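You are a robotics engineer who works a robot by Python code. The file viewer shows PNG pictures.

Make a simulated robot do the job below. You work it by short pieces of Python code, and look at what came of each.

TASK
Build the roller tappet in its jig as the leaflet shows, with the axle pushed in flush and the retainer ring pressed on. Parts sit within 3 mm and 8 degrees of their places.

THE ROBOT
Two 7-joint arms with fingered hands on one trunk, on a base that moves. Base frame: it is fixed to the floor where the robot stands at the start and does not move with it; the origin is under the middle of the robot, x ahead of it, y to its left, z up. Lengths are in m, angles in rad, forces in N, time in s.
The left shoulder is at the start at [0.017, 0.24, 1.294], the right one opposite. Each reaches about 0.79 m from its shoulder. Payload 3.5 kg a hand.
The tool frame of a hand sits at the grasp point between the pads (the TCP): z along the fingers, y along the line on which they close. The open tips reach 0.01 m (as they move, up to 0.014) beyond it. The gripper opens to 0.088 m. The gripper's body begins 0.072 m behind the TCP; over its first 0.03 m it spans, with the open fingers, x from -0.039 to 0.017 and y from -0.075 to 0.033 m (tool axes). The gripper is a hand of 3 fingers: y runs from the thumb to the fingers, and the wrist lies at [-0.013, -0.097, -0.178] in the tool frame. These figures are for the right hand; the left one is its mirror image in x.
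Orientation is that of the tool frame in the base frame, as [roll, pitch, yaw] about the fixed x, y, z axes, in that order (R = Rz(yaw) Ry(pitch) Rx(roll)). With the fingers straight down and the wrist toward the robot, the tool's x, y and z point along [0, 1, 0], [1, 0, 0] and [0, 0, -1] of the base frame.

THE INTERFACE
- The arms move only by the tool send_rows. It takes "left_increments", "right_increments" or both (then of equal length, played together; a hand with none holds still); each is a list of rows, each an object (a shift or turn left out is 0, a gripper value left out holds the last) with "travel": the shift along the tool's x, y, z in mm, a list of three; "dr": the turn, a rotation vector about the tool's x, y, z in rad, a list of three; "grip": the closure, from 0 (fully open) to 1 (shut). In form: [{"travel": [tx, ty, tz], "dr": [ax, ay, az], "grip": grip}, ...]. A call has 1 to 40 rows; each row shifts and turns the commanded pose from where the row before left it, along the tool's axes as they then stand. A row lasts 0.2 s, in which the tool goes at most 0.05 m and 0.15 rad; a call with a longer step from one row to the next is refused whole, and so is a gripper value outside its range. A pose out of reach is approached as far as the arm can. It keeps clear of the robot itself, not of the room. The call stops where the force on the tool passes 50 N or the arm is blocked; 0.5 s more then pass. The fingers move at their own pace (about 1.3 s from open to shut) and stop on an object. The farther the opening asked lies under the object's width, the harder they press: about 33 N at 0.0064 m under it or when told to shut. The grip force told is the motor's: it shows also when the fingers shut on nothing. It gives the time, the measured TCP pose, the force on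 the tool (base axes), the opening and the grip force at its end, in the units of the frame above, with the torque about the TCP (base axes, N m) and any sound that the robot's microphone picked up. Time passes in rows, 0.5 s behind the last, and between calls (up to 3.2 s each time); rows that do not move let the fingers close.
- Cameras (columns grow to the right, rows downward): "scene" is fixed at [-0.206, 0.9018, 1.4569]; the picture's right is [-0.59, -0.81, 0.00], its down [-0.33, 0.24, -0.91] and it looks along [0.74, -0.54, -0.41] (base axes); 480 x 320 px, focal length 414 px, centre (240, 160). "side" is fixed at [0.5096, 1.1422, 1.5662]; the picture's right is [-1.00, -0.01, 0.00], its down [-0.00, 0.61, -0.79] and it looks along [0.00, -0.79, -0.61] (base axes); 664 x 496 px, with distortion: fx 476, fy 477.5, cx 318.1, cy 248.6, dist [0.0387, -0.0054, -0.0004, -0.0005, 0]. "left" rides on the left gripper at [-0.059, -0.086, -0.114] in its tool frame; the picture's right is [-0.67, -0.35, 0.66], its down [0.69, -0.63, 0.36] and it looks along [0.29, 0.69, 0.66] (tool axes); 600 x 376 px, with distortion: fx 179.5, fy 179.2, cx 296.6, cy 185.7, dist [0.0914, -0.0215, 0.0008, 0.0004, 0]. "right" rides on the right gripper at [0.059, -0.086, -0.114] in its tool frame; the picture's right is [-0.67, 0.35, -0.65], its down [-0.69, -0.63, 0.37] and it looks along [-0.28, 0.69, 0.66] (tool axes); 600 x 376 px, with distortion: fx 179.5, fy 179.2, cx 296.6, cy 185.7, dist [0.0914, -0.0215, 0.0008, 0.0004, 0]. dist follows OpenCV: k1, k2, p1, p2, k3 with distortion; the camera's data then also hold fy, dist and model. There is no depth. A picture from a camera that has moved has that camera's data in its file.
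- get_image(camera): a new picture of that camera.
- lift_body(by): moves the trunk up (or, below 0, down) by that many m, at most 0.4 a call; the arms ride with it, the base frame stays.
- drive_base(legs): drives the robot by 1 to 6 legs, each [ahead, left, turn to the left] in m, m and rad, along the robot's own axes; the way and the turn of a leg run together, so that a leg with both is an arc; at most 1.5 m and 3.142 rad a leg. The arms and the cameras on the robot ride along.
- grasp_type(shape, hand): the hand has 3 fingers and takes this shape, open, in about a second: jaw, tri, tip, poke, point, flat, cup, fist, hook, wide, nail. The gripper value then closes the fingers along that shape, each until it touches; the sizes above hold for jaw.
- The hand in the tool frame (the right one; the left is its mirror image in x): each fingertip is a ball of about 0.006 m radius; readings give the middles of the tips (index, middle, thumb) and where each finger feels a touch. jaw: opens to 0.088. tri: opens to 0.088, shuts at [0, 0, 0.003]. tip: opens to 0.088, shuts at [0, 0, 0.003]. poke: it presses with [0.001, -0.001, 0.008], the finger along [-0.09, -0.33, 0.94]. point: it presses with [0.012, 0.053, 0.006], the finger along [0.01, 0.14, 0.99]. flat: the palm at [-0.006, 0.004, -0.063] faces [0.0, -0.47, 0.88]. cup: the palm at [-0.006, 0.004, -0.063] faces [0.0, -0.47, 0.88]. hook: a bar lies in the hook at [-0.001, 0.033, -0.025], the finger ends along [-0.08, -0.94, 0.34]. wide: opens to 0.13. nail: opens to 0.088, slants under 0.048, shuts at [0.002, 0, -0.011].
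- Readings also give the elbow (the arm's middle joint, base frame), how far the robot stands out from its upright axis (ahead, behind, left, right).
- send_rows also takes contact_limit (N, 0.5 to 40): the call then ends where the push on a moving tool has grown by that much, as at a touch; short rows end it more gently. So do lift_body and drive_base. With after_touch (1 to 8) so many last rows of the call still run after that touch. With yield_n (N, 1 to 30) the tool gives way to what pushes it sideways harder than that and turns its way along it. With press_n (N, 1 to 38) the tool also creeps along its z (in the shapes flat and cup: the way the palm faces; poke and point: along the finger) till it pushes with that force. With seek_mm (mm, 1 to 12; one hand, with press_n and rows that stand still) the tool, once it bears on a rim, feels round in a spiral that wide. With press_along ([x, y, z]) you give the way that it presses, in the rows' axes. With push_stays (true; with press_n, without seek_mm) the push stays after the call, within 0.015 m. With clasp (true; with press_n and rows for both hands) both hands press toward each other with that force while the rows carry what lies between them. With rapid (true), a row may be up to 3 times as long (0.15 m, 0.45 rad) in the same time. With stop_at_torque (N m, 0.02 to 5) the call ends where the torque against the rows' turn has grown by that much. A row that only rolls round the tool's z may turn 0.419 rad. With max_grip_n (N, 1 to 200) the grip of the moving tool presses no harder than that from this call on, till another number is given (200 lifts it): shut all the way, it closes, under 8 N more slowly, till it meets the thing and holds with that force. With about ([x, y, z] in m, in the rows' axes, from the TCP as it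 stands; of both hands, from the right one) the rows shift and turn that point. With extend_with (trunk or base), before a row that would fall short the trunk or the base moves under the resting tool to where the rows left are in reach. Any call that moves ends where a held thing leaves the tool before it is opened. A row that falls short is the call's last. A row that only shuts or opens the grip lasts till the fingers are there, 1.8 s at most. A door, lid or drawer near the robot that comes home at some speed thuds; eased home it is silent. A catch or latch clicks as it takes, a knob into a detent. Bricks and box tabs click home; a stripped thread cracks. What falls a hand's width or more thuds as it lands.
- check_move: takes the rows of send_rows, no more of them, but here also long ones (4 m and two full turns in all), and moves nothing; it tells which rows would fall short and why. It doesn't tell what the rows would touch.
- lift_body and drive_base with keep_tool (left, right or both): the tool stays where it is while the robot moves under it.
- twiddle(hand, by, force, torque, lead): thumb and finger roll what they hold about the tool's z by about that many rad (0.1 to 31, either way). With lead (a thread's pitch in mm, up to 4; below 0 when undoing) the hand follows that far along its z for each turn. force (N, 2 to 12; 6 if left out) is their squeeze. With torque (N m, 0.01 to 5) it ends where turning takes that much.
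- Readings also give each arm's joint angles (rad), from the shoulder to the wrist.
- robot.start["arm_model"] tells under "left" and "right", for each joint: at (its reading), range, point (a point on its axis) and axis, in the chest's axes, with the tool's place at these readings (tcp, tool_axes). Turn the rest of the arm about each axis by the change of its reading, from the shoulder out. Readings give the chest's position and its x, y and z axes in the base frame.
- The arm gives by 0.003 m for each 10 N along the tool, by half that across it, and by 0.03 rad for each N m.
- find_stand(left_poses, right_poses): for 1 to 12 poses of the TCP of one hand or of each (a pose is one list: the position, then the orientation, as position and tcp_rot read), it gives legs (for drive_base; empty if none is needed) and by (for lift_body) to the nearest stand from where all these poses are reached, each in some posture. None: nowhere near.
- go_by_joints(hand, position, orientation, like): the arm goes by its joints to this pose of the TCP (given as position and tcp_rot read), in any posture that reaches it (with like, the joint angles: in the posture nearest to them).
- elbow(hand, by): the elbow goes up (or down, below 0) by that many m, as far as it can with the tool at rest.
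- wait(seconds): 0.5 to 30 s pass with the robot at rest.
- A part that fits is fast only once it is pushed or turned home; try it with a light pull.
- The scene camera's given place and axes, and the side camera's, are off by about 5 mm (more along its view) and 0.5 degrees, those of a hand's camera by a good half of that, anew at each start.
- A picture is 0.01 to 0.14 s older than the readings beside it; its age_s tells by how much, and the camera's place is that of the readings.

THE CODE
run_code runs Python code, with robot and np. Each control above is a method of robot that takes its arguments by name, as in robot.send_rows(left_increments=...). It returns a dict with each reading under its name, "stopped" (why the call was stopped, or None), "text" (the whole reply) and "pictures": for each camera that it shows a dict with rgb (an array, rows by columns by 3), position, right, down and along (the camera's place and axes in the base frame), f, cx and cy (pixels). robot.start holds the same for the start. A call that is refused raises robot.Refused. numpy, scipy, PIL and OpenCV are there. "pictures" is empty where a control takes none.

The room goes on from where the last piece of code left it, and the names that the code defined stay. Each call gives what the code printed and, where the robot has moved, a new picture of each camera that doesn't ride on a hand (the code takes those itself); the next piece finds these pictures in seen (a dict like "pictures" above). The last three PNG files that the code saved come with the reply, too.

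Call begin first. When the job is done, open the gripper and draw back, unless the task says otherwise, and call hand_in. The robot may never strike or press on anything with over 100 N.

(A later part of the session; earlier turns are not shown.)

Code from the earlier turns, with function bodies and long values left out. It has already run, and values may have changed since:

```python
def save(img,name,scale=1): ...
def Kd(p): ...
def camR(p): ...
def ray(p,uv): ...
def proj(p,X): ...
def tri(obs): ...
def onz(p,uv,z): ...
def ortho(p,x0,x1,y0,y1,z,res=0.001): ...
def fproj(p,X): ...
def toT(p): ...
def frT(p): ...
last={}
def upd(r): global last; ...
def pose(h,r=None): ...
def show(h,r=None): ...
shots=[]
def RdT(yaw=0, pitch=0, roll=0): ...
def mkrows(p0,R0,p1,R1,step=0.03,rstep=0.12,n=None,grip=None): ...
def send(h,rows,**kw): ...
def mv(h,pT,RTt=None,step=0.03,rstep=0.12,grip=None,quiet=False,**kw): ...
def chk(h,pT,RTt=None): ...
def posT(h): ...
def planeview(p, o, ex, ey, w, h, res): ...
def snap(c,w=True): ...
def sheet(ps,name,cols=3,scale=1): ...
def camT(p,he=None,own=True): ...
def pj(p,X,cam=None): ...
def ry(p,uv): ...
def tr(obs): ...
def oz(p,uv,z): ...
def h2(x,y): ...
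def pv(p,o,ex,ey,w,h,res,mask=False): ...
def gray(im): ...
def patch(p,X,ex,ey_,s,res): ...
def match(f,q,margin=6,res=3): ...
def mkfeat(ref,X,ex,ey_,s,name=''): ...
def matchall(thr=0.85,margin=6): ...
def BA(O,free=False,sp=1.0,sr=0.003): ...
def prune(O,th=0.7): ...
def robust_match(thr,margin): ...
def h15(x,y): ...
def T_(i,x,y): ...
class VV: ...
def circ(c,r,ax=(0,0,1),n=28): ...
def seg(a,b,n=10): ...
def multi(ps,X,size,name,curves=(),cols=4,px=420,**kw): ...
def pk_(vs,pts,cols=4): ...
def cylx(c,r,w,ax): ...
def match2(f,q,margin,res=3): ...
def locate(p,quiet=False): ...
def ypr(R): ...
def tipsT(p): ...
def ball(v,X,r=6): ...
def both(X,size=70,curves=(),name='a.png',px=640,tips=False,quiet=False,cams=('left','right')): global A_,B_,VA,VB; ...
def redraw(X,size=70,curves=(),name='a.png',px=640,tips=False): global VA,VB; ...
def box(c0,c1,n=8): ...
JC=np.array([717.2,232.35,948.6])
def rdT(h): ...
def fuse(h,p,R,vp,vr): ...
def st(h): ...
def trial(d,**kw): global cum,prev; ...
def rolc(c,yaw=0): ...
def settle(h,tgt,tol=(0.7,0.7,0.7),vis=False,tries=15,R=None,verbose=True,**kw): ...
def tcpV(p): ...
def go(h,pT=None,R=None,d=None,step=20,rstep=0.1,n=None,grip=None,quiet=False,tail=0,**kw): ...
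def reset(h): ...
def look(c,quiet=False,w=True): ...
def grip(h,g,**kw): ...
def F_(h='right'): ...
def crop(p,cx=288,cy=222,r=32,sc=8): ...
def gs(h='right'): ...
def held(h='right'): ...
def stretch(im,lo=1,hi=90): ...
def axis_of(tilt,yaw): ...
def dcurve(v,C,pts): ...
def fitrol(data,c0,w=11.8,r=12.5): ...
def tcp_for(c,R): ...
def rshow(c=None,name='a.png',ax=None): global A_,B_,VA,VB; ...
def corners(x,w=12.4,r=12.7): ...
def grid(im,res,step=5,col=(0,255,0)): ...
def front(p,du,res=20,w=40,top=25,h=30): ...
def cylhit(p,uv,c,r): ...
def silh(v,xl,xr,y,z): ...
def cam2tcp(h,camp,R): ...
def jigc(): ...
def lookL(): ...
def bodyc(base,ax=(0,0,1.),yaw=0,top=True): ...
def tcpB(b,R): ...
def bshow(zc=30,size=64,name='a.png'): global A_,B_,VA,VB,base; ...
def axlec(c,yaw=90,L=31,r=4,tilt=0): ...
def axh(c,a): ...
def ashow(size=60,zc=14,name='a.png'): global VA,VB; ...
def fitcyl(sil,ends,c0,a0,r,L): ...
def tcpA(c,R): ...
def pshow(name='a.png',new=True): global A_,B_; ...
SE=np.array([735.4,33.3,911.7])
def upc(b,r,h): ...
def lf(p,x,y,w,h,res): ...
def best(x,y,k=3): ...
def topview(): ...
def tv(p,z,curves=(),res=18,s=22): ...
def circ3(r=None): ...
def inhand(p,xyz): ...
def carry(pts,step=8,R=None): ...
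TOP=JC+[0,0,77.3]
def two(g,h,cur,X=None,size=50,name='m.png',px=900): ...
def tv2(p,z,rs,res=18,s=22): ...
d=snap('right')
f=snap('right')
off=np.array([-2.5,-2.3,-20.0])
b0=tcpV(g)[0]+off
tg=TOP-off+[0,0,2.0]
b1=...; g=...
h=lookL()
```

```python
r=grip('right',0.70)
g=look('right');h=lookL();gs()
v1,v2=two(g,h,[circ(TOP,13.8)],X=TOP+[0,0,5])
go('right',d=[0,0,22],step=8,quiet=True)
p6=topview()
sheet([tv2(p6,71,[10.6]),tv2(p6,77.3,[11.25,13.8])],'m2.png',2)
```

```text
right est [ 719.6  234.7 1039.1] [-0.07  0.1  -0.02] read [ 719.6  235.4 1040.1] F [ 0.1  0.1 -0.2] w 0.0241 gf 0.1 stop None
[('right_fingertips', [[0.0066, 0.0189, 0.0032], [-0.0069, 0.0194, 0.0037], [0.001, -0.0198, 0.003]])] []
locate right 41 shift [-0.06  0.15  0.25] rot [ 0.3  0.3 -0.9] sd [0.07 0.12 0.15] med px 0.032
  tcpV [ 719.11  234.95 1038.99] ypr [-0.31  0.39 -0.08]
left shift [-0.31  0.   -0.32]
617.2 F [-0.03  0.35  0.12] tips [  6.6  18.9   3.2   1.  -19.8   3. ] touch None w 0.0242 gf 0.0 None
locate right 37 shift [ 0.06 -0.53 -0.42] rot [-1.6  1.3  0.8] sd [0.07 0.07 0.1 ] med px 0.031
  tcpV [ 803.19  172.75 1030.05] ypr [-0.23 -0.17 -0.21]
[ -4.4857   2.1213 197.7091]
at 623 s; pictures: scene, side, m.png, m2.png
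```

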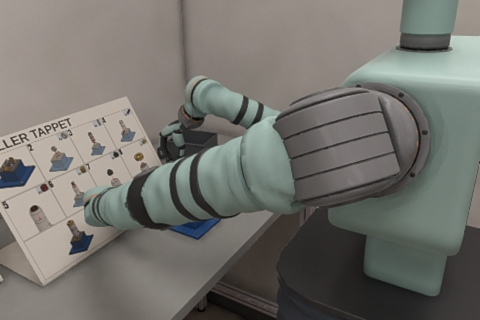

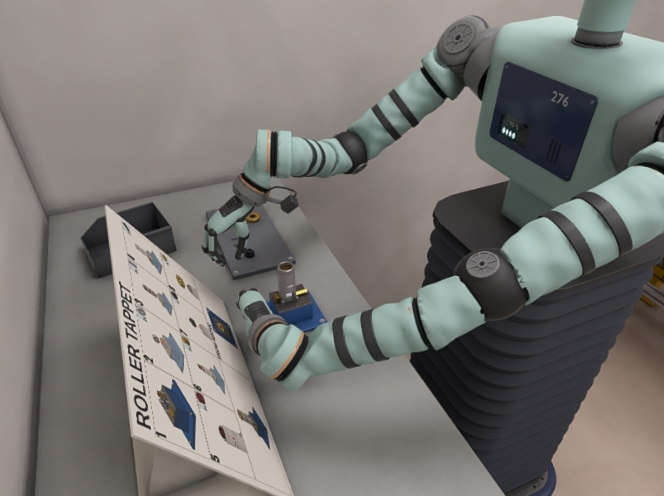

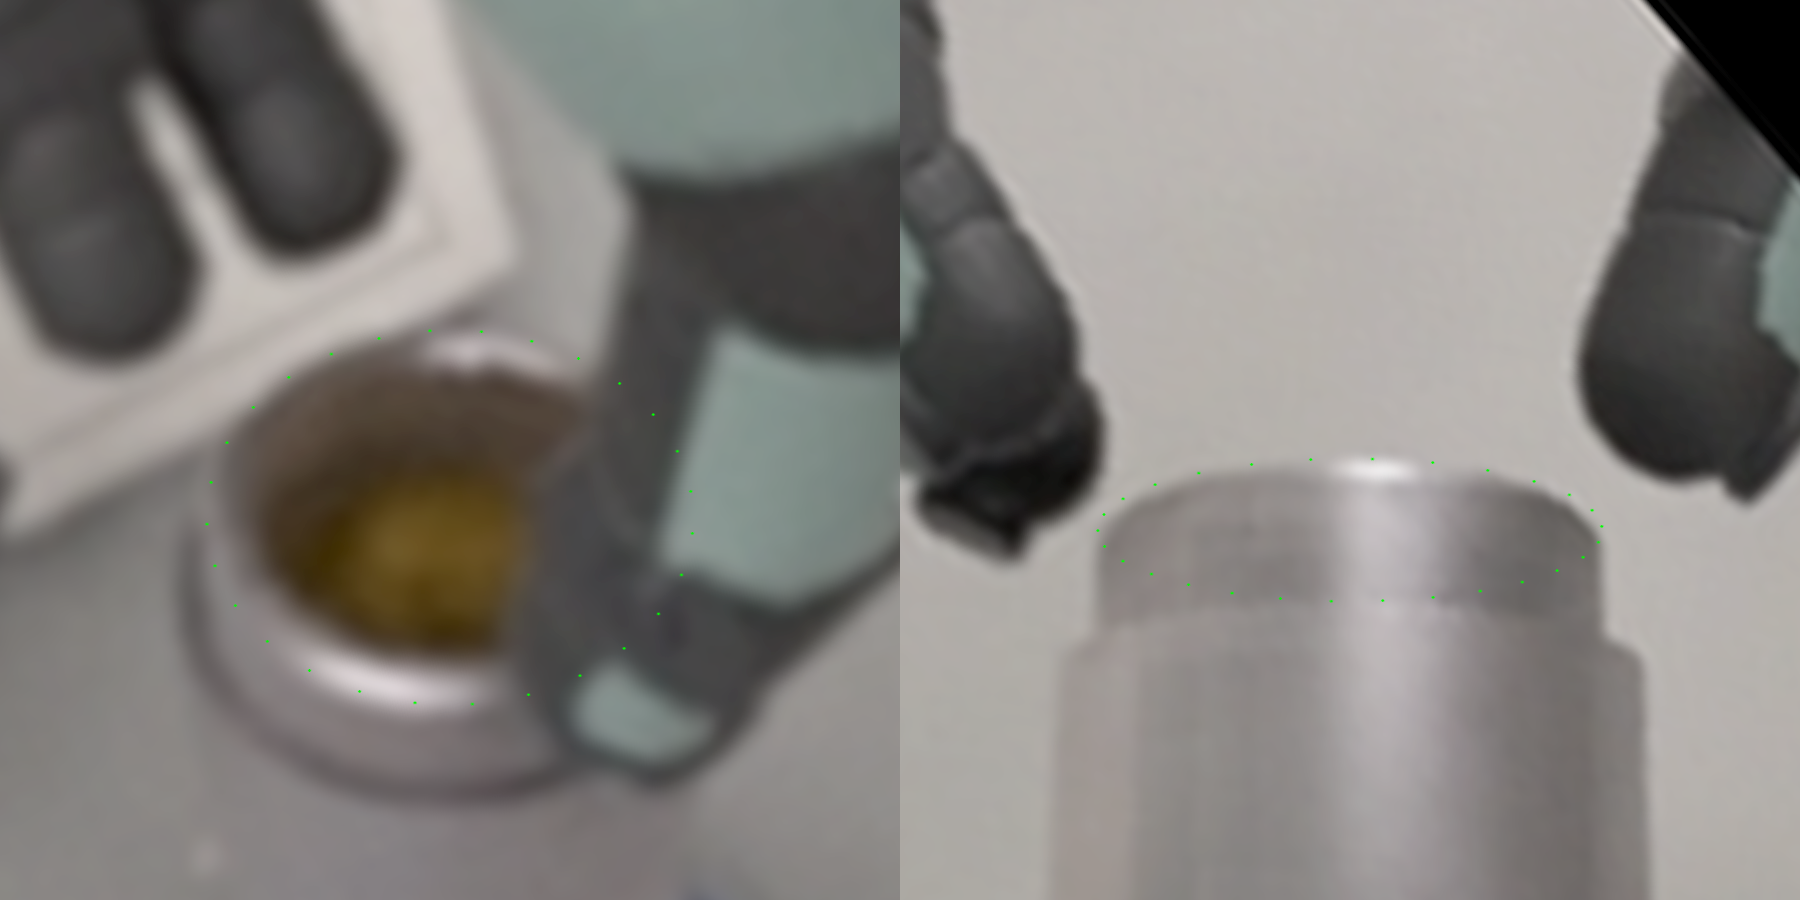

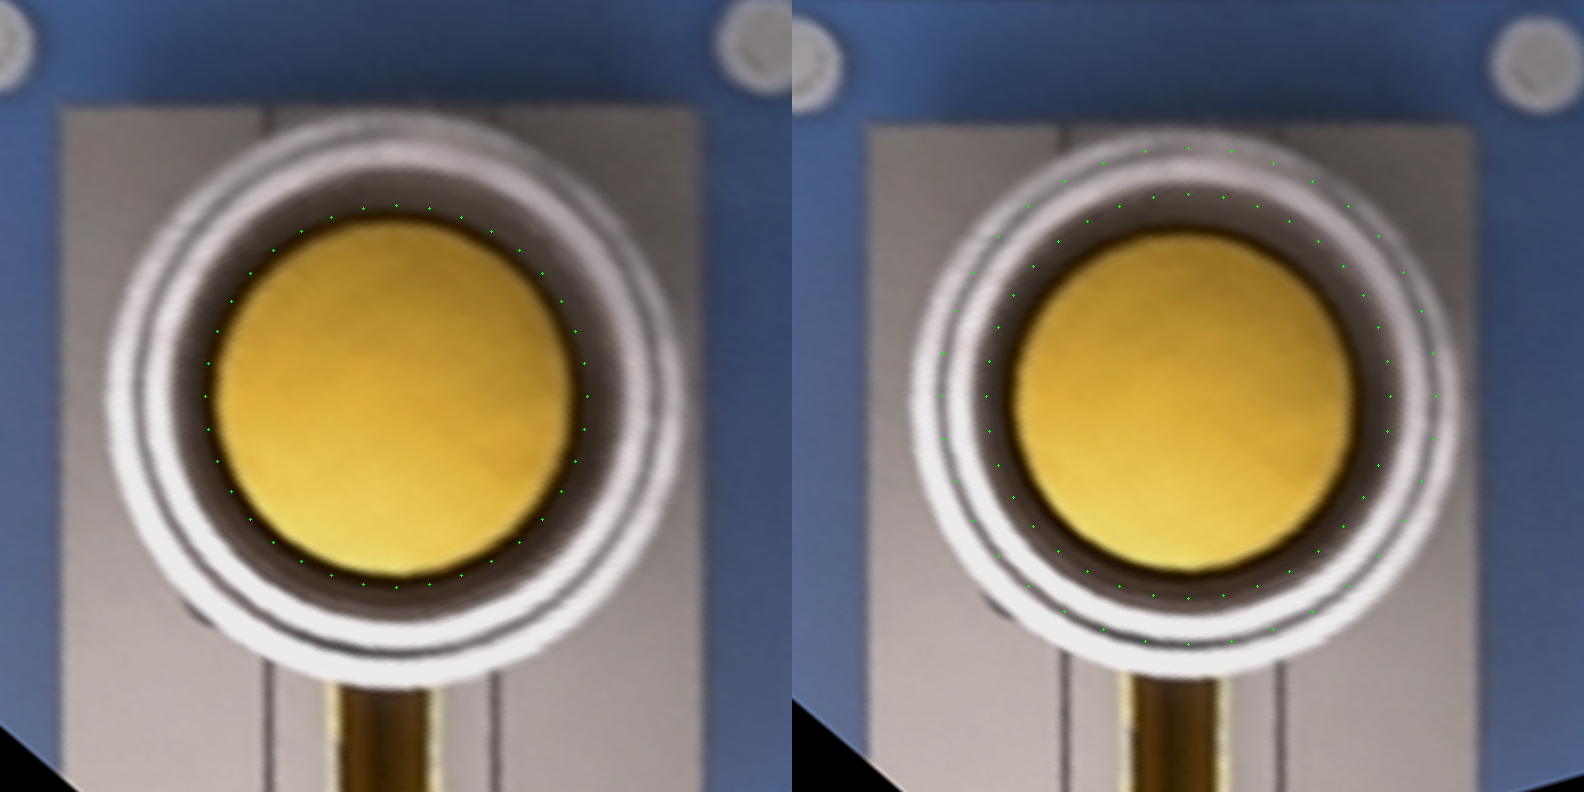

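```python
go('right',[770,150,1055],RdT(0),quiet=True)
upd(robot.grasp_type(shape='nail',hand='right'))
grip('right',0.85)
go('right',[JC[0],JC[1],1045],RdT(0),step=12,contact_limit=3)
g=look('right');h=lookL();gs();print(np.array(last['right_fingertips'])*1000)
o=tcpV(g)[0]
im=pv(h,o+[35,0,25],(-1,0,0),(0,0,-1),70,50,14)
im=grid(im,14,5)
grip('right',0.72)
g2=look('right');h2=lookL();gs();print(np.array(last['right_fingertips'])*1000)
o=tcpV(g2)[0]
im2=grid(pv(h2,o+[35,0,25],(-1,0,0),(0,0,-1),70,50,14),14,5)
sheet([im,im2],'m.png',2)
```

```text
right est [ 770.1  150.1 1055. ] [-0.   -0.01 -0.  ] read [ 770.8  150.6 1055.1] F [-0.7 -0.6  0.3] w 0.0139 gf 0.0 stop None
[('right_fingertips', [[0.003, 0.0114, -0.011], [-0.0078, -0.0028, -0.0406], [0.0017, -0.0133, -0.012]])] []
right est [ 717.1  232.4 1045.1] [-0.  0.  0.] read [ 716.4  232.7 1046.1] F [-0.1 -0.7  1. ] w 0.014 gf 0.0 stop None
locate right 43 shift [-0.51 -0.08  0.45] rot [-1.1 -0.2 -0.2] sd [0.07 0.12 0.15] med px 0.045
  tcpV [ 716.42  231.65 1044.95] ypr [0.04 0.04 0.05]
left shift [-0.28  0.   -0.3 ]
632.2 F [ 0.26 -0.14 -0.18] tips [  3.2  13.3 -11.9   1.7 -13.3 -12. ] touch None w 0.014 gf 0.1 None
[[  3.2  13.3 -11.9]
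 [ -7.9  -2.4 -40.4]
 [  1.7 -13.3 -12. ]]
right est [ 716.9  232.1 1045.1] [0.02 0.02 0.02] read [ 716.4  232.6 1046.1] F [-1.4  0.   0.4] w 0.0245 gf 0.1 stop None
[('right_fingertips', [[0.0018, 0.0181, -0.0109], [-0.0079, -0.0024, -0.0404], [0.0002, -0.0194, -0.0119]])] []
locate right 43 shift [-0.5  -0.1   0.43] rot [-1.2 -0.2 -0.3] sd [0.07 0.12 0.15] med px 0.046
  tcpV [ 716.44  231.61 1044.94] ypr [0.04 0.04 0.04]
left shift [-0.3   0.   -0.32]
633.3 F [ 0.06  0.03 -0.04] tips [  1.8  18.1 -10.9   0.2 -19.4 -11.9] touch None w 0.0245 gf 0.0 None
[[  1.8  18.1 -10.9]
 [ -7.9  -2.4 -40.4]
 [  0.2 -19.4 -11.9]]
at 633 s; pictures: scene, side, m.png
```

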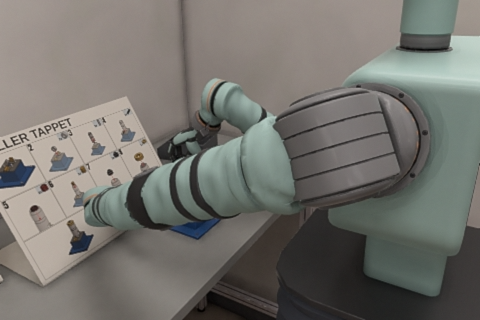

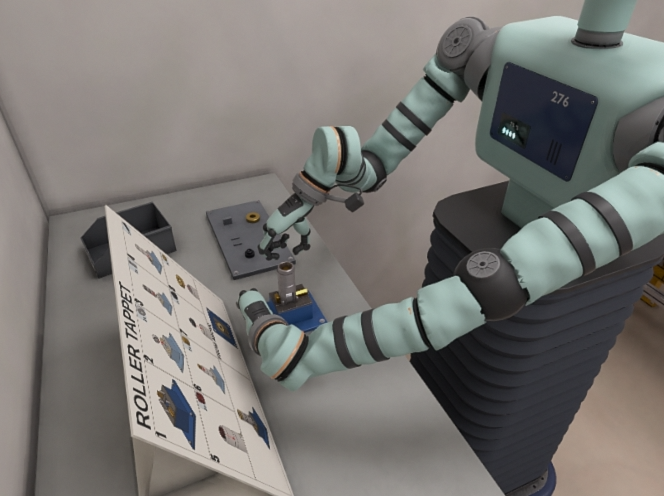

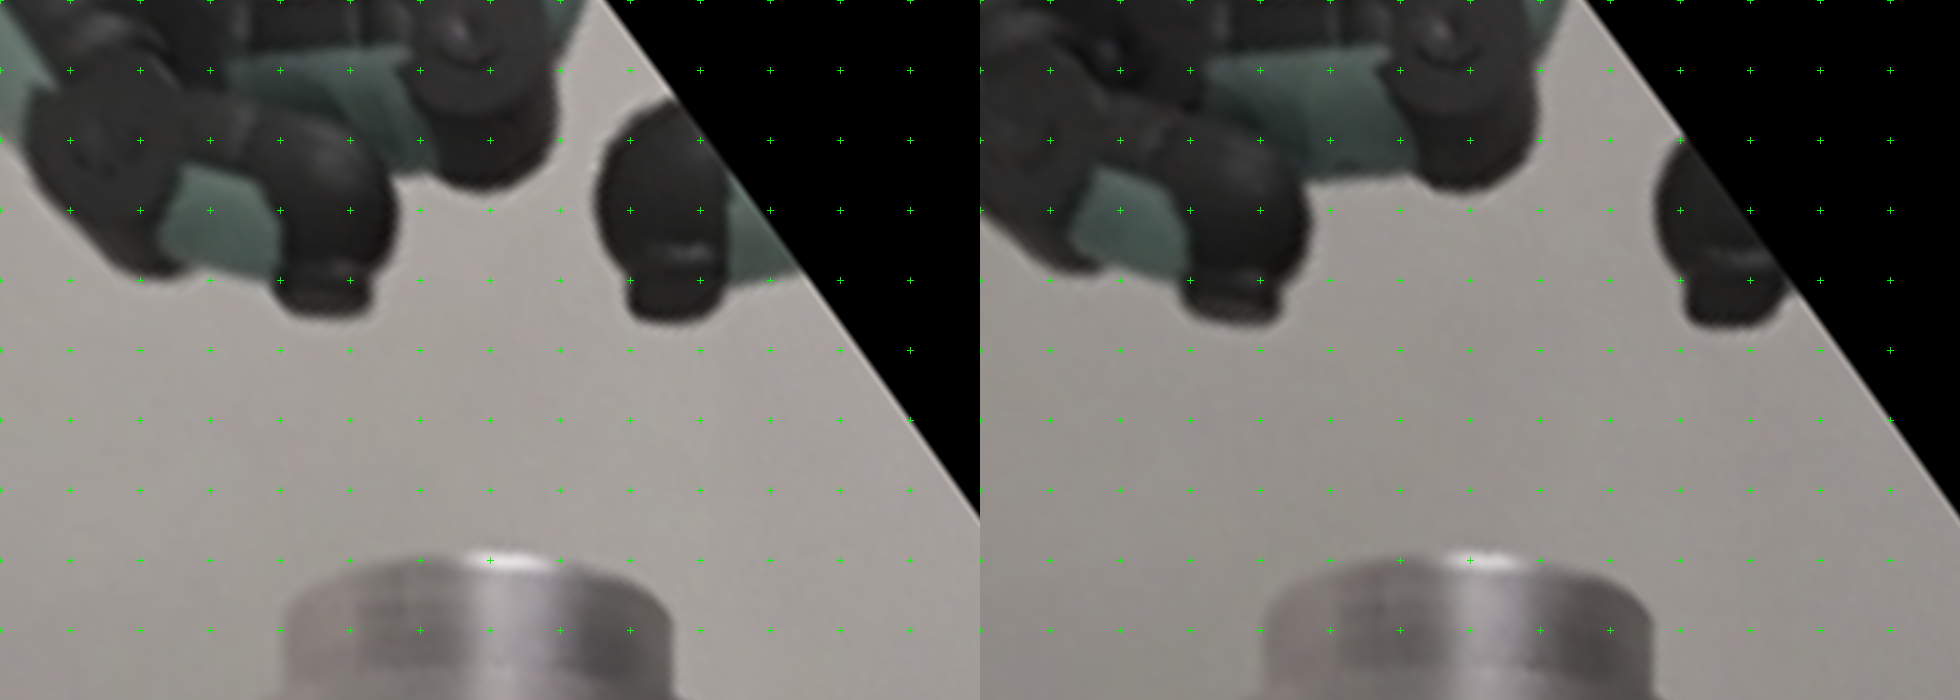

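```python
pf=f
ids=[p['id'] for p in shots[-45:] if p['cam']=='right'];print(f['id'],ids)
pl=[p for p in shots if p['cam']=='right' and p['id']>=d['id']]
sel=[pl[0],pl[2],pl[3],pl[-6]]
print([(p['id']) for p in sel])
def rawv(p,px=480):
    q=dict(p);q['fix']=camT(pf);return VV(q,inhand(pf,[0,0,6]),44,px)
ims=[grid(rawv(p).im.copy(),480/44,4) for p in sel]
sheet(ims,'m2.png',4)
go('right',[730,150,1050],RdT(0),quiet=True)
upd(robot.grasp_type(shape='tri',hand='right'))
grip('right',0.66)
go('right',[SE[0]+1.5,SE[1]+1.0,975],RdT(0),step=15)
a=snap('right')
go('right',[SE[0]+1.5,SE[1]+1.0,942],RdT(0),step=8,contact_limit=3)
b=snap('right');print(tipsT(b)-SE)
cs=upc(SE,10.8,7.5)+[circ(SE+[0,0,13],6.7)]
vs=multi([a,b],SE+[0,0,7],50,'m.png',cs,cols=2,px=800)
```

```text
274 [256, 257, 258, 259, 260, 261, 262, 263, 264, 265, 266, 268, 269, 270, 271, 272, 273, 274, 275, 277, 278, 279, 280, 281, 282, 283, 284, 285, 286, 287, 288, 289, 290, 291, 293, 295, 296, 298]
[272, 274, 275, 290]
right est [ 730.   150.1 1050. ] [-0.  0.  0.] read [ 729.6  150.5 1050.5] F [ 0.3 -0.3 -0.4] w 0.0299 gf 0.0 stop None
[('right_fingertips', [[0.0069, 0.0208, 0.0032], [-0.0075, 0.0211, 0.0032], [0.0006, -0.023, 0.0036]])] []
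right est [736.7  34.3 974.8] [-0.    0.01  0.  ] read [736.1  34.2 973.9] F [ 0.6 -0.4 -0.6] w 0.029 gf 0.0 stop None
right est [736.7  34.2 941.9] [-0.    0.01  0.  ] read [735.7  33.7 941.5] F [ 0.6  0.3 -0.5] w 0.029 gf 0.0 stop None
[[ 22.2295   9.058   26.4248]
 [ 21.2484  -5.0433  26.4044]
 [-21.5624   2.6998  26.0552]]
at 644 s; pictures: scene, side, m2.png, m.png
```

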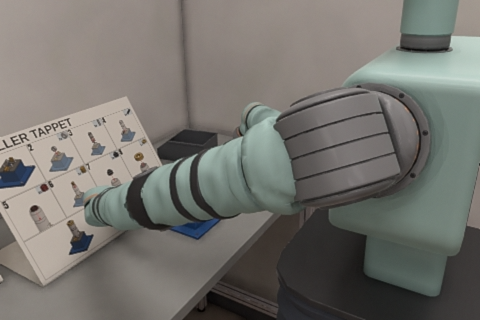

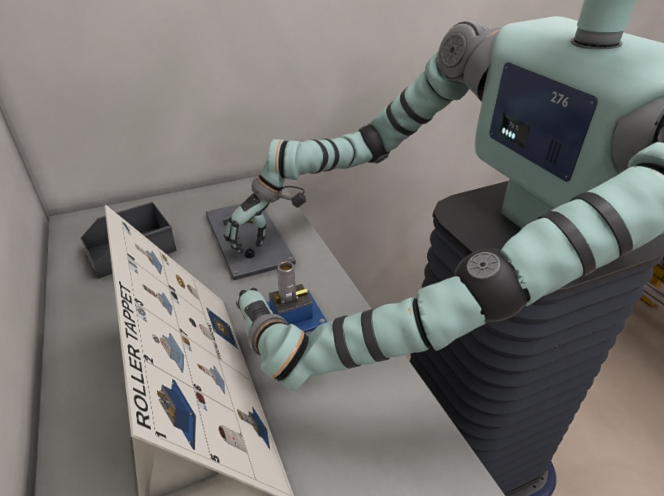

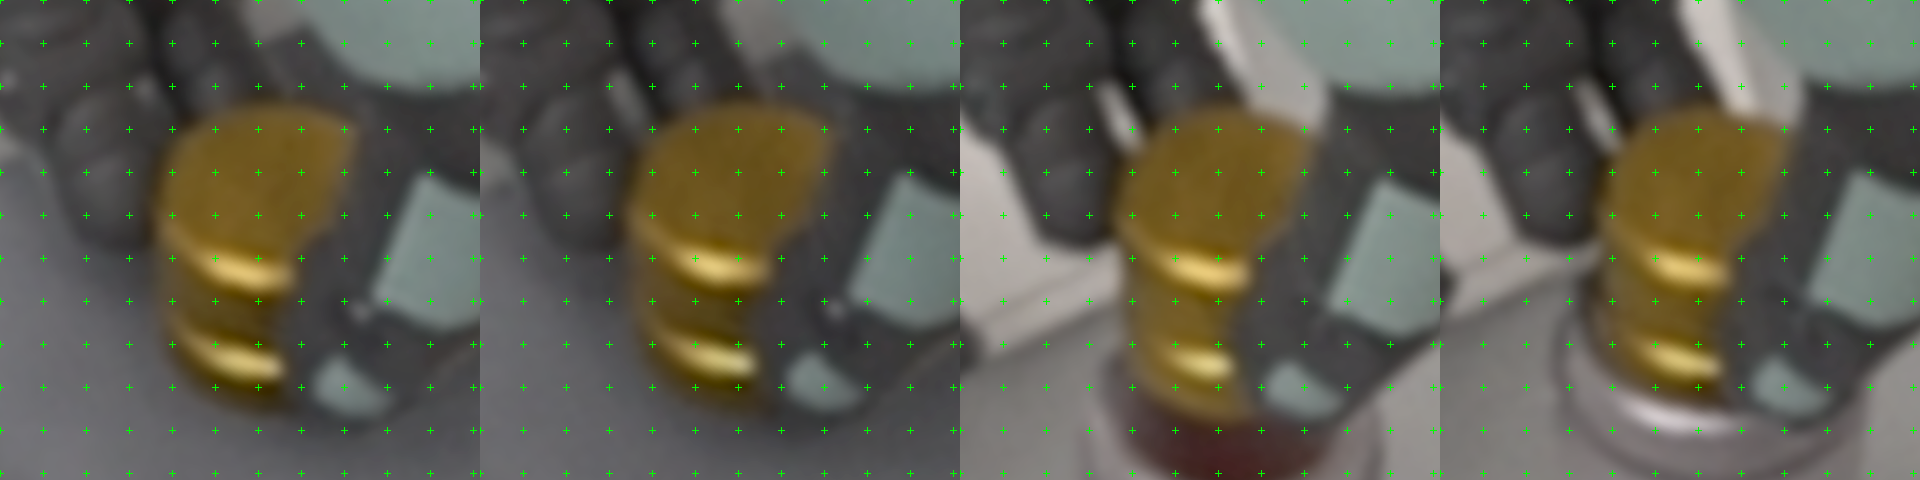

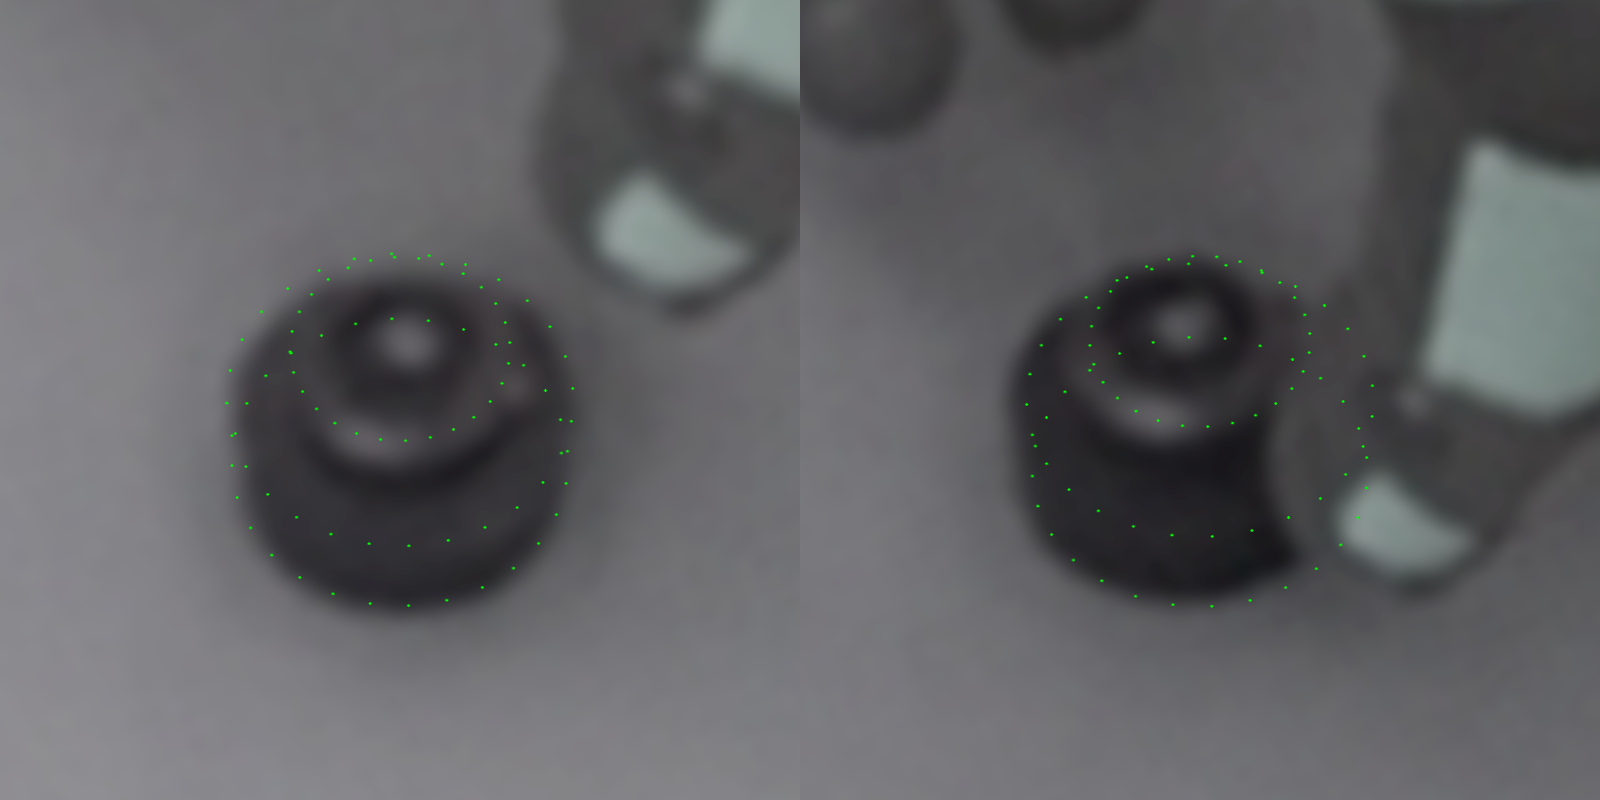

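```python
tg=SE+[2.0,1.5,0]
go('right',[tg[0],tg[1],925],RdT(0),step=4,contact_limit=3)
for z in np.arange(924,918.5,-0.7):
    r=go('right',[tg[0],tg[1],z],RdT(0),step=1,quiet=True,tail=3)
    print(z.round(1),rdT('right')[0].round(1),F_(),last.get('right_touch'))
    if last.get('right_touch') is not None or F_()[2]>1: break
c=snap('right');print(tipsT(c)-SE)
vs=multi([c],SE+[0,0,7],60,'m.png',cs,cols=1,px=800)
```

```text
right est [737.3  34.7 924.9] [-0.    0.01  0.  ] read [736.4  34.  924.6] F [-0.9 -0.1 -0.2] w 0.029 gf 0.1 stop None
924.0 [736.3  34.4 923.8] [ 0.06 -0.12 -0.12] None
923.3 [737.2  35.  923. ] [-0.11 -0.17  0.18] None
922.6 [737.2  34.9 923. ] [ 0.14 -0.26 -0.2 ] None
921.9 [737.6  32.7 921.5] [-0.08  0.14  0.55] [None, [-0.0109, 0.0192, 0.0098], None]
[[ 24.0471   8.033    6.0941]
 [ 24.6799  -5.8659   6.2712]
 [-18.8332   0.6312   7.3734]]
at 649 s; pictures: scene, side, m.png
```

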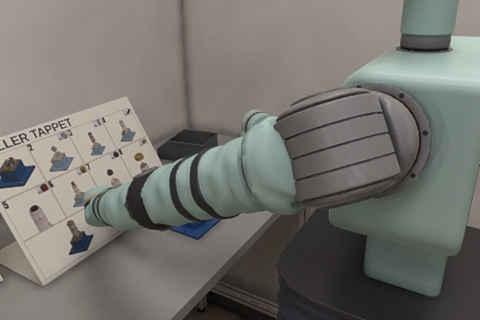

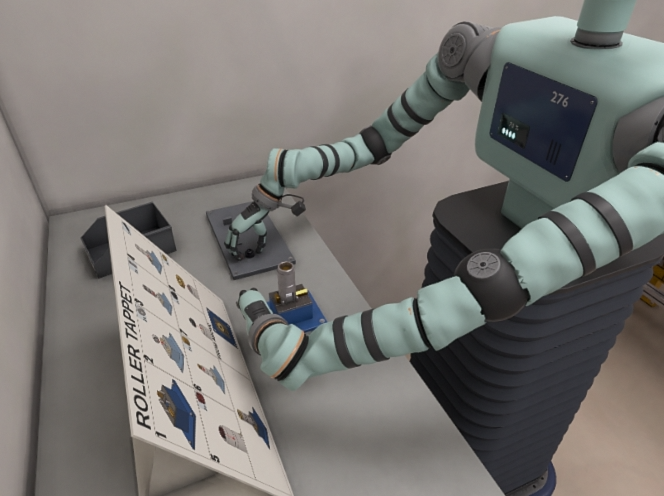

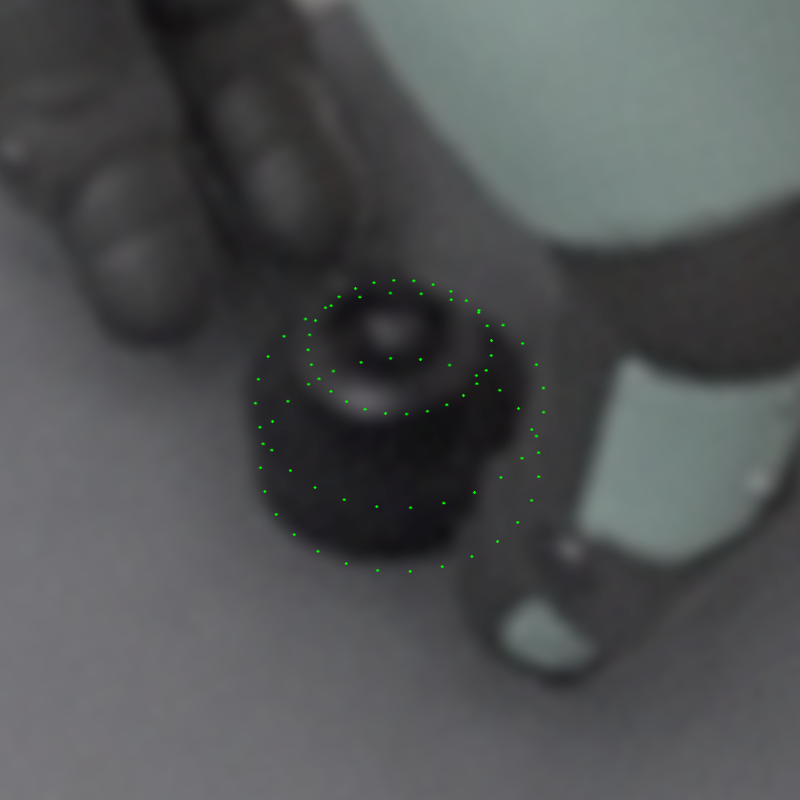

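```python
grip('right',1.0,max_grip_n=4)
send('right',[{},{},{}]);gs()
d=snap('right');print(tipsT(d)-SE,circ3())
go('right',d=[0,0,5],step=1.7);gs()
e=snap('right');upd(robot.wait(seconds=4));gs();f=snap('right');print(circ3())
pf=f
def rawv(p,px=480,z=4,s=44):
    q=dict(p);q['fix']=camT(pf);return VV(q,inhand(pf,[0,0,z]),s,px)
sheet([grid(stretch(rawv(p).im,0.5,90).copy(),480/44,4) for p in (c,d,e,f)],'m.png',4)
```

```text
right est [737.4  34.6 921.9] [-0.    0.01  0.  ] read [738.   34.2 922.1] F [1.3 1.1 0. ] w 0.0142 gf 4.7 stop None
[('right_fingertips', [[0.0075, 0.0105, 0.0042], [-0.0066, 0.0141, 0.0038], [-0.0001, -0.0192, 0.003]]), ('right_touch', [[0.004, 0.0079, 0.0062], None, [-0.0002, -0.0152, 0.0042]])] []
651.4 F [-0.28  0.    0.74] tips [  7.7  10.7   2.8  -0.1 -16.6   1.9] touch [[0.0055, 0.0074, 0.0037], [-0.0047, 0.0087, 0.0034], [-0.0001, -0.013, 0.0024]] w 0.0163 gf 2.8 None
[[ 14.0627   8.8793   6.5971]
 [ 16.6002  -6.2153   6.9669]
 [-13.2162   1.0114   7.5467]] (array([-0.44, -2.  , 11.33]), array([3. , 2. , 3.3]))
right est [737.5  34.7 926.9] [-0.    0.01  0.  ] read [738.   36.  927.6] F [ 0.4 -0.7 -0.4] w 0.0163 gf 2.6 stop None
652.9 F [ 0.36 -0.69 -0.4 ] tips [  7.7  10.7   2.8  -0.1 -16.6   1.9] touch [[0.0045, 0.0074, 0.0034], [-0.0052, 0.009, 0.0026], [0.0003, -0.0121, 0.0021]] w 0.0163 gf 2.6 None
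657.4 F [-0.08  0.09 -0.4 ] tips [  6.9  10.9   3.2   0.1 -17.1   3. ] touch [[0.005, 0.0073, 0.0034], [-0.005, 0.0075, 0.0027], [-0.0013, -0.0118, 0.0026]] w 0.0141 gf 3.0 None
(array([ 0.05, -1.84, 11.01]), array([3.1, 3.3, 3. ]))
at 658 s; pictures: scene, side, m.png
```

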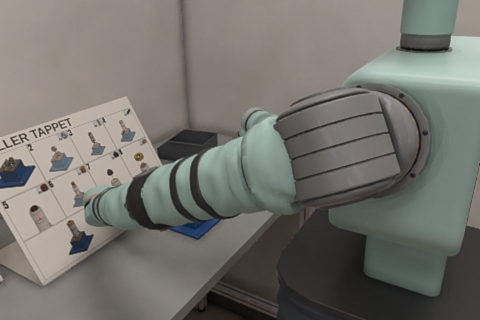

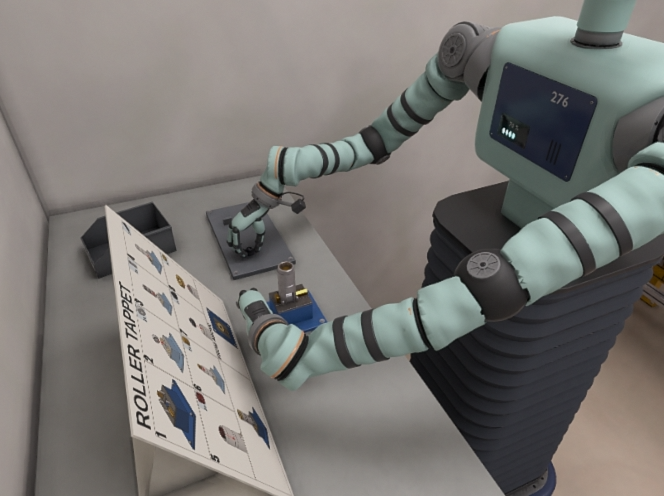

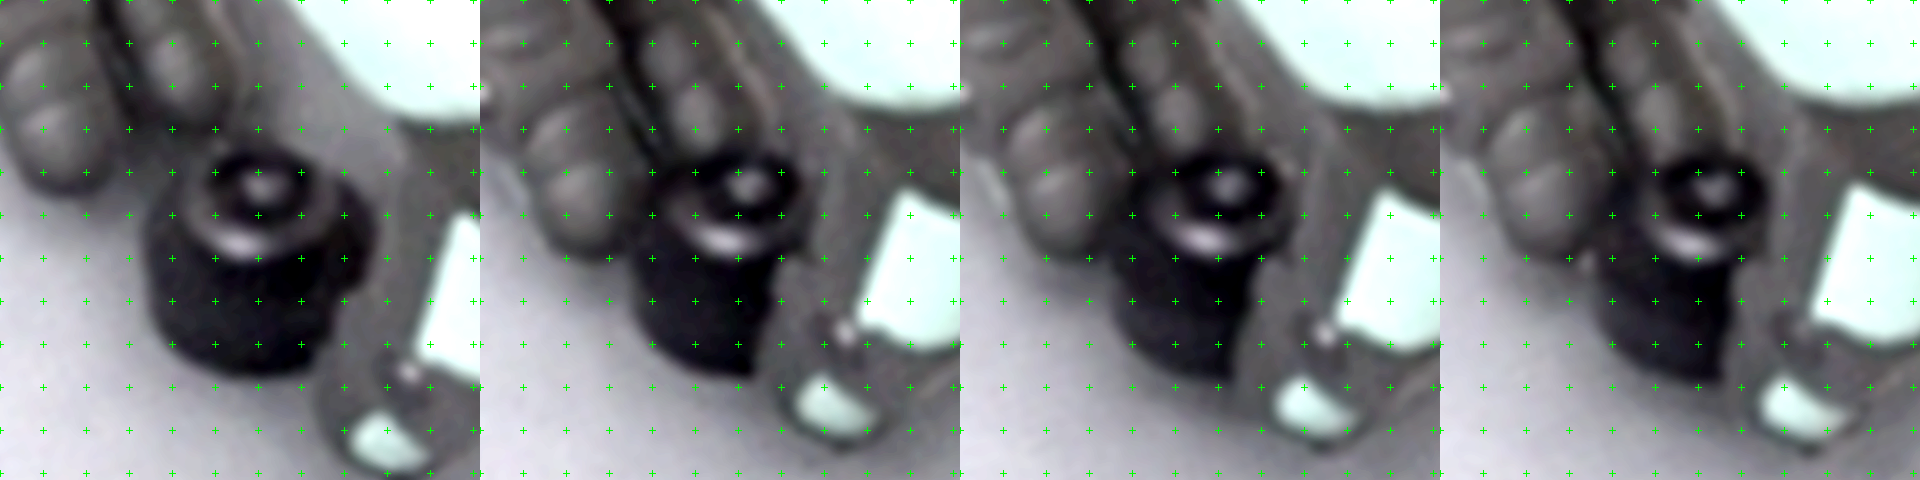

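```python
ps=[f]
upd(robot.wait(seconds=5));gs();ps.append(snap('right'))
carry([[725,60,928]],step=6);ps.append(snap('right'))
upd(robot.wait(seconds=8));gs();ps.append(snap('right'));print(circ3())
sheet([grid(stretch(rawv(p).im,0.5,90).copy(),480/44,4) for p in ps],'m.png',4)
```

```text
662.9 F [-0.02 -0.22 -0.37] tips [  6.6  12.    4.2   0.1 -17.1   3. ] touch [[0.0046, 0.0078, 0.004], [-0.0052, 0.009, 0.0025], [0.0005, -0.0116, 0.0029]] w 0.0133 gf 3.3 None
664.9 F [-0.71  0.63 -1.4 ] tips [  7.4  11.4   2.4  -1.  -16.9   3.2] touch [[0.0034, 0.0078, 0.0028], [-0.005, 0.0088, 0.0024], [-0.001, -0.0119, 0.0033]] w 0.0138 gf 2.8 None
673.4 F [ 0.02  0.   -0.35] tips [  7.   12.3   3.2  -0.1 -16.6   3.3] touch [[0.0052, 0.0068, 0.0026], [-0.0045, 0.0088, 0.003], [0.0002, -0.0123, 0.0029]] w 0.0138 gf 2.9 None
(array([-0.62, -1.38, 11.17]), array([2.7, 3.1, 2.6]))
at 674 s; pictures: scene, side, m.png
```

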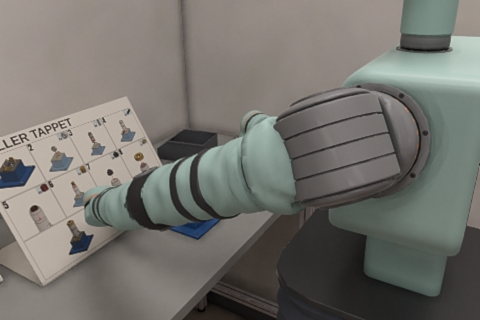

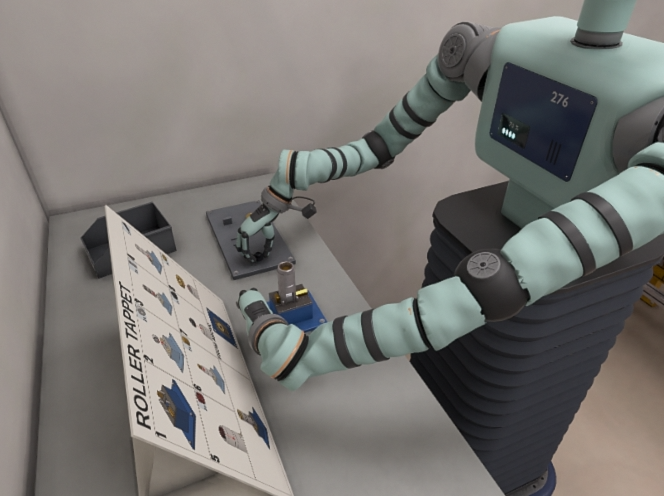

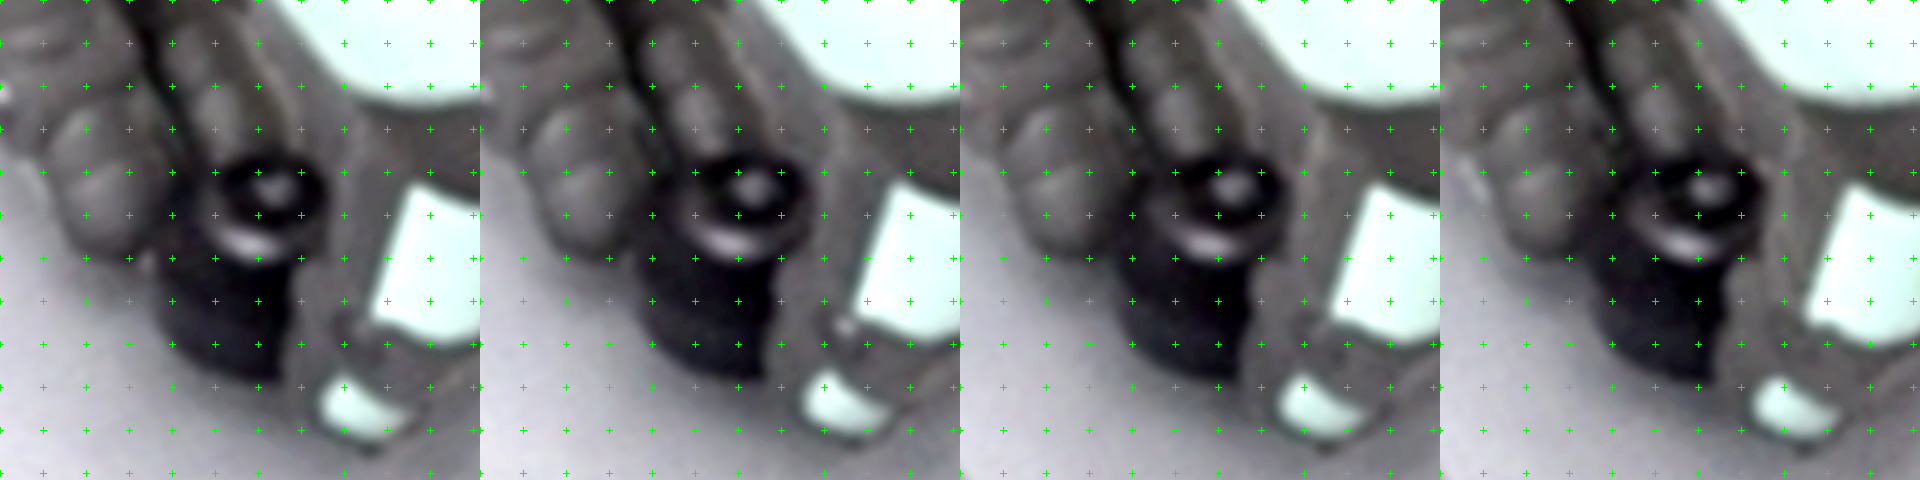

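```python
ok=carry([[720,75,938],[712,125,940],[714,165,1000],[717,188,1047],[JC[0]+2.5,JC[1]+1.0,1047]],step=6)
g=look('right');h=lookL();print(circ3())
off=np.array([-2.8,-1.0,-11.2])
b0=tcpV(g)[0]+off;print(b0-TOP)
def seatc(b): return [circ(b,10.7),circ(b+[0,0,7.8],10.7),circ(b+[0,0,13],6.7)]
v1,v2=two(g,h,[circ(TOP,13.8)]+seatc(b0),X=TOP+[0,0,10],size=50)
```

```text
684.8 F [ 0.5 -0.1  0.1] tips [  7.   12.3   3.2  -0.1 -16.4   3.3] touch [[0.0036, 0.0076, 0.0029], [-0.0053, 0.0088, 0.003], [-0.0009, -0.0118, 0.0025]] w 0.0138 gf 2.9 None
locate right 43 shift [ 0.83  0.38 -0.21] rot [ 0.2  0.3 -0.7] sd [0.07 0.12 0.15] med px 0.045
  tcpV [ 719.34  232.73 1045.51] ypr [0.04 0.05 0.04]
left shift [-0.36  0.   -0.28]
(array([-2.31, -1.63, 10.82]), array([2.4, 2.6, 3.8]))
[-0.6611 -0.6177  8.4111]
at 685 s; pictures: scene, side, m.png
```

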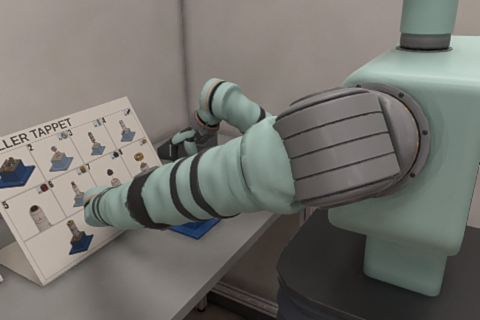

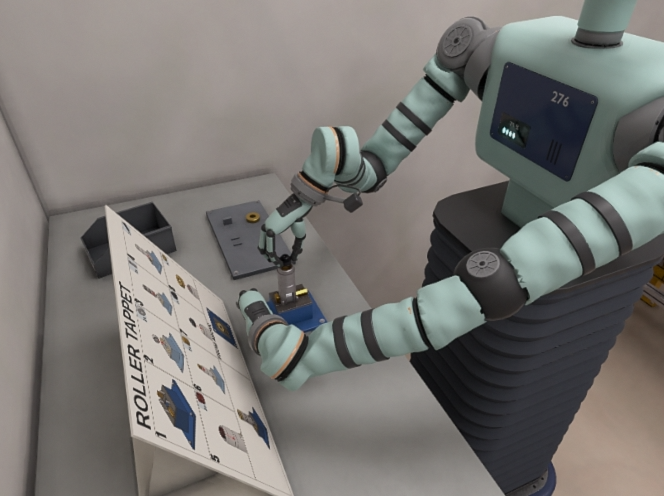

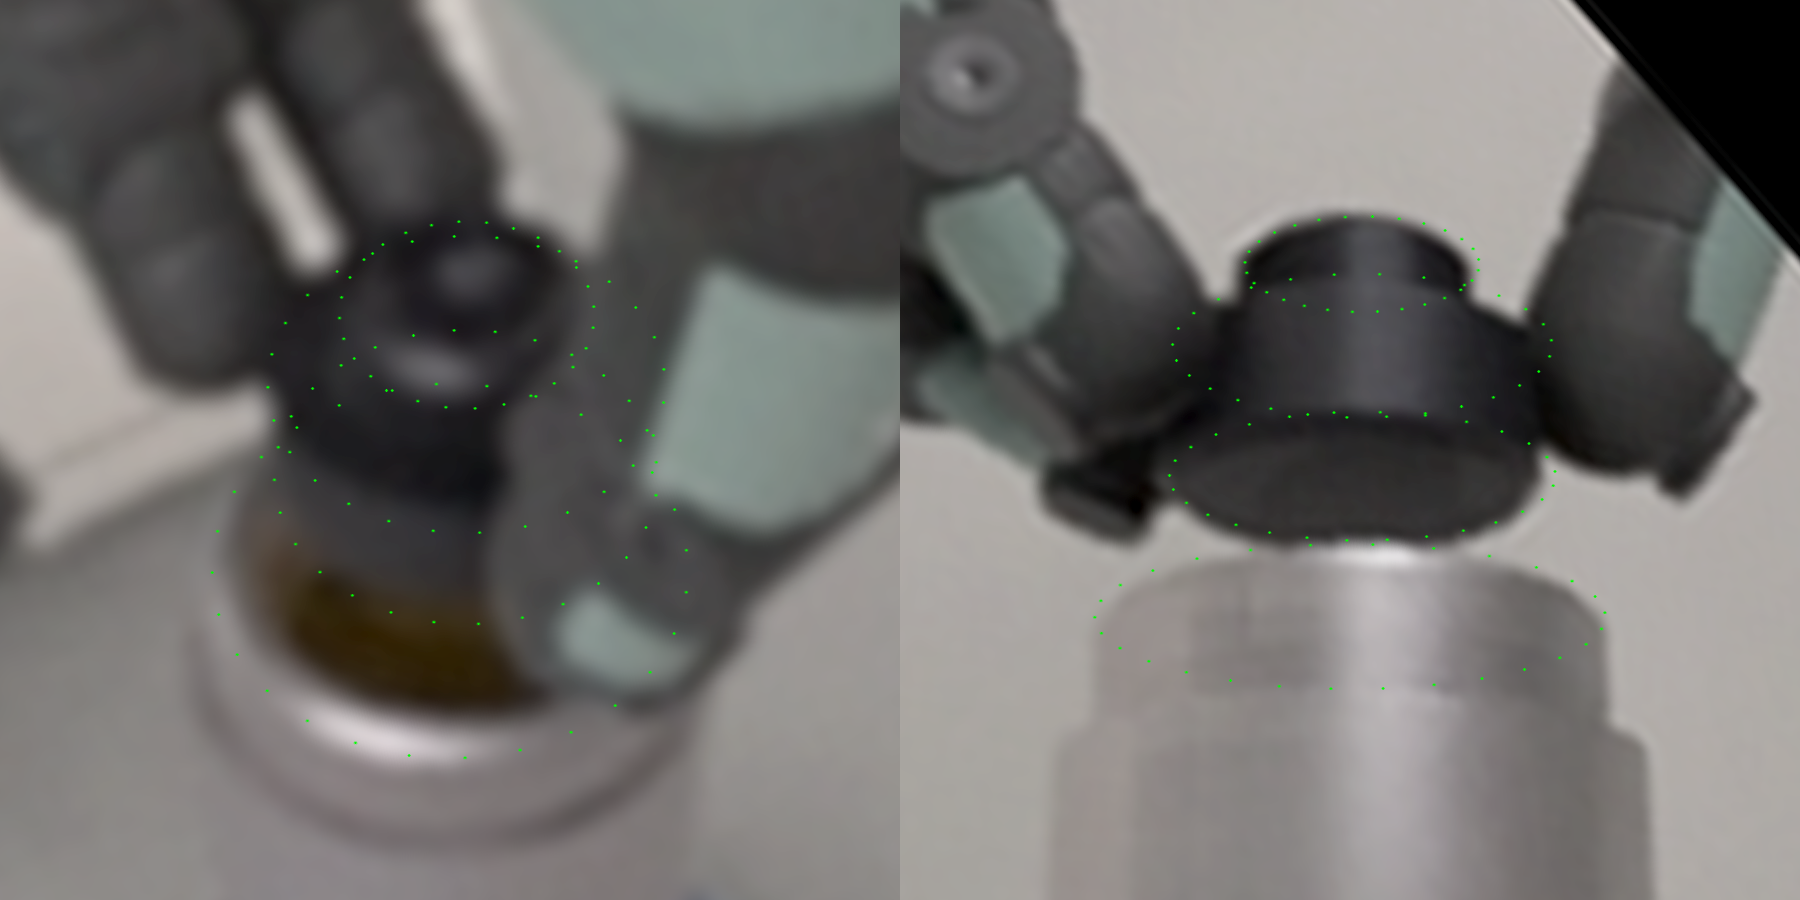

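```python
off=np.array([-2.15,-1.5,-11.4])
tg=TOP-off+[0,0,2.5]
go('right',tg,RdT(0),step=2.5,quiet=True)
settle('right',tg,(0.25,0.25,0.7),vis=True,R=RdT(0))
g=look('right');h=lookL();b1=tcpV(g)[0]+off;print(b1-TOP);gs()
v1,v2=two(g,h,[circ(TOP,13.8),circ(TOP,11.3)]+seatc(b1),X=TOP+[0,0,5],size=42)
```

```text
settle 1 err [ 0.01  0.22 -0.2 ] F [-0.5  0.1 -1.1]
locate right 42 shift [ 0.89 -0.12  0.14] rot [-1.   0.6 -0.1] sd [0.07 0.12 0.14] med px 0.045
  tcpV [ 719.29  234.14 1039.69] ypr [0.05 0.05 0.05]
left shift [-0.32  0.   -0.31]
[-0.0646  0.2868  2.3942]
687.3 F [-0.07  0.14  0.34] tips [  7.   12.3   3.2  -0.1 -16.4   3.3] touch [[0.0043, 0.0078, 0.0031], [-0.0049, 0.0092, 0.0038], [0.0, -0.0119, 0.0034]] w 0.0138 gf 2.4 None
at 687 s; pictures: scene, side, m.png
```

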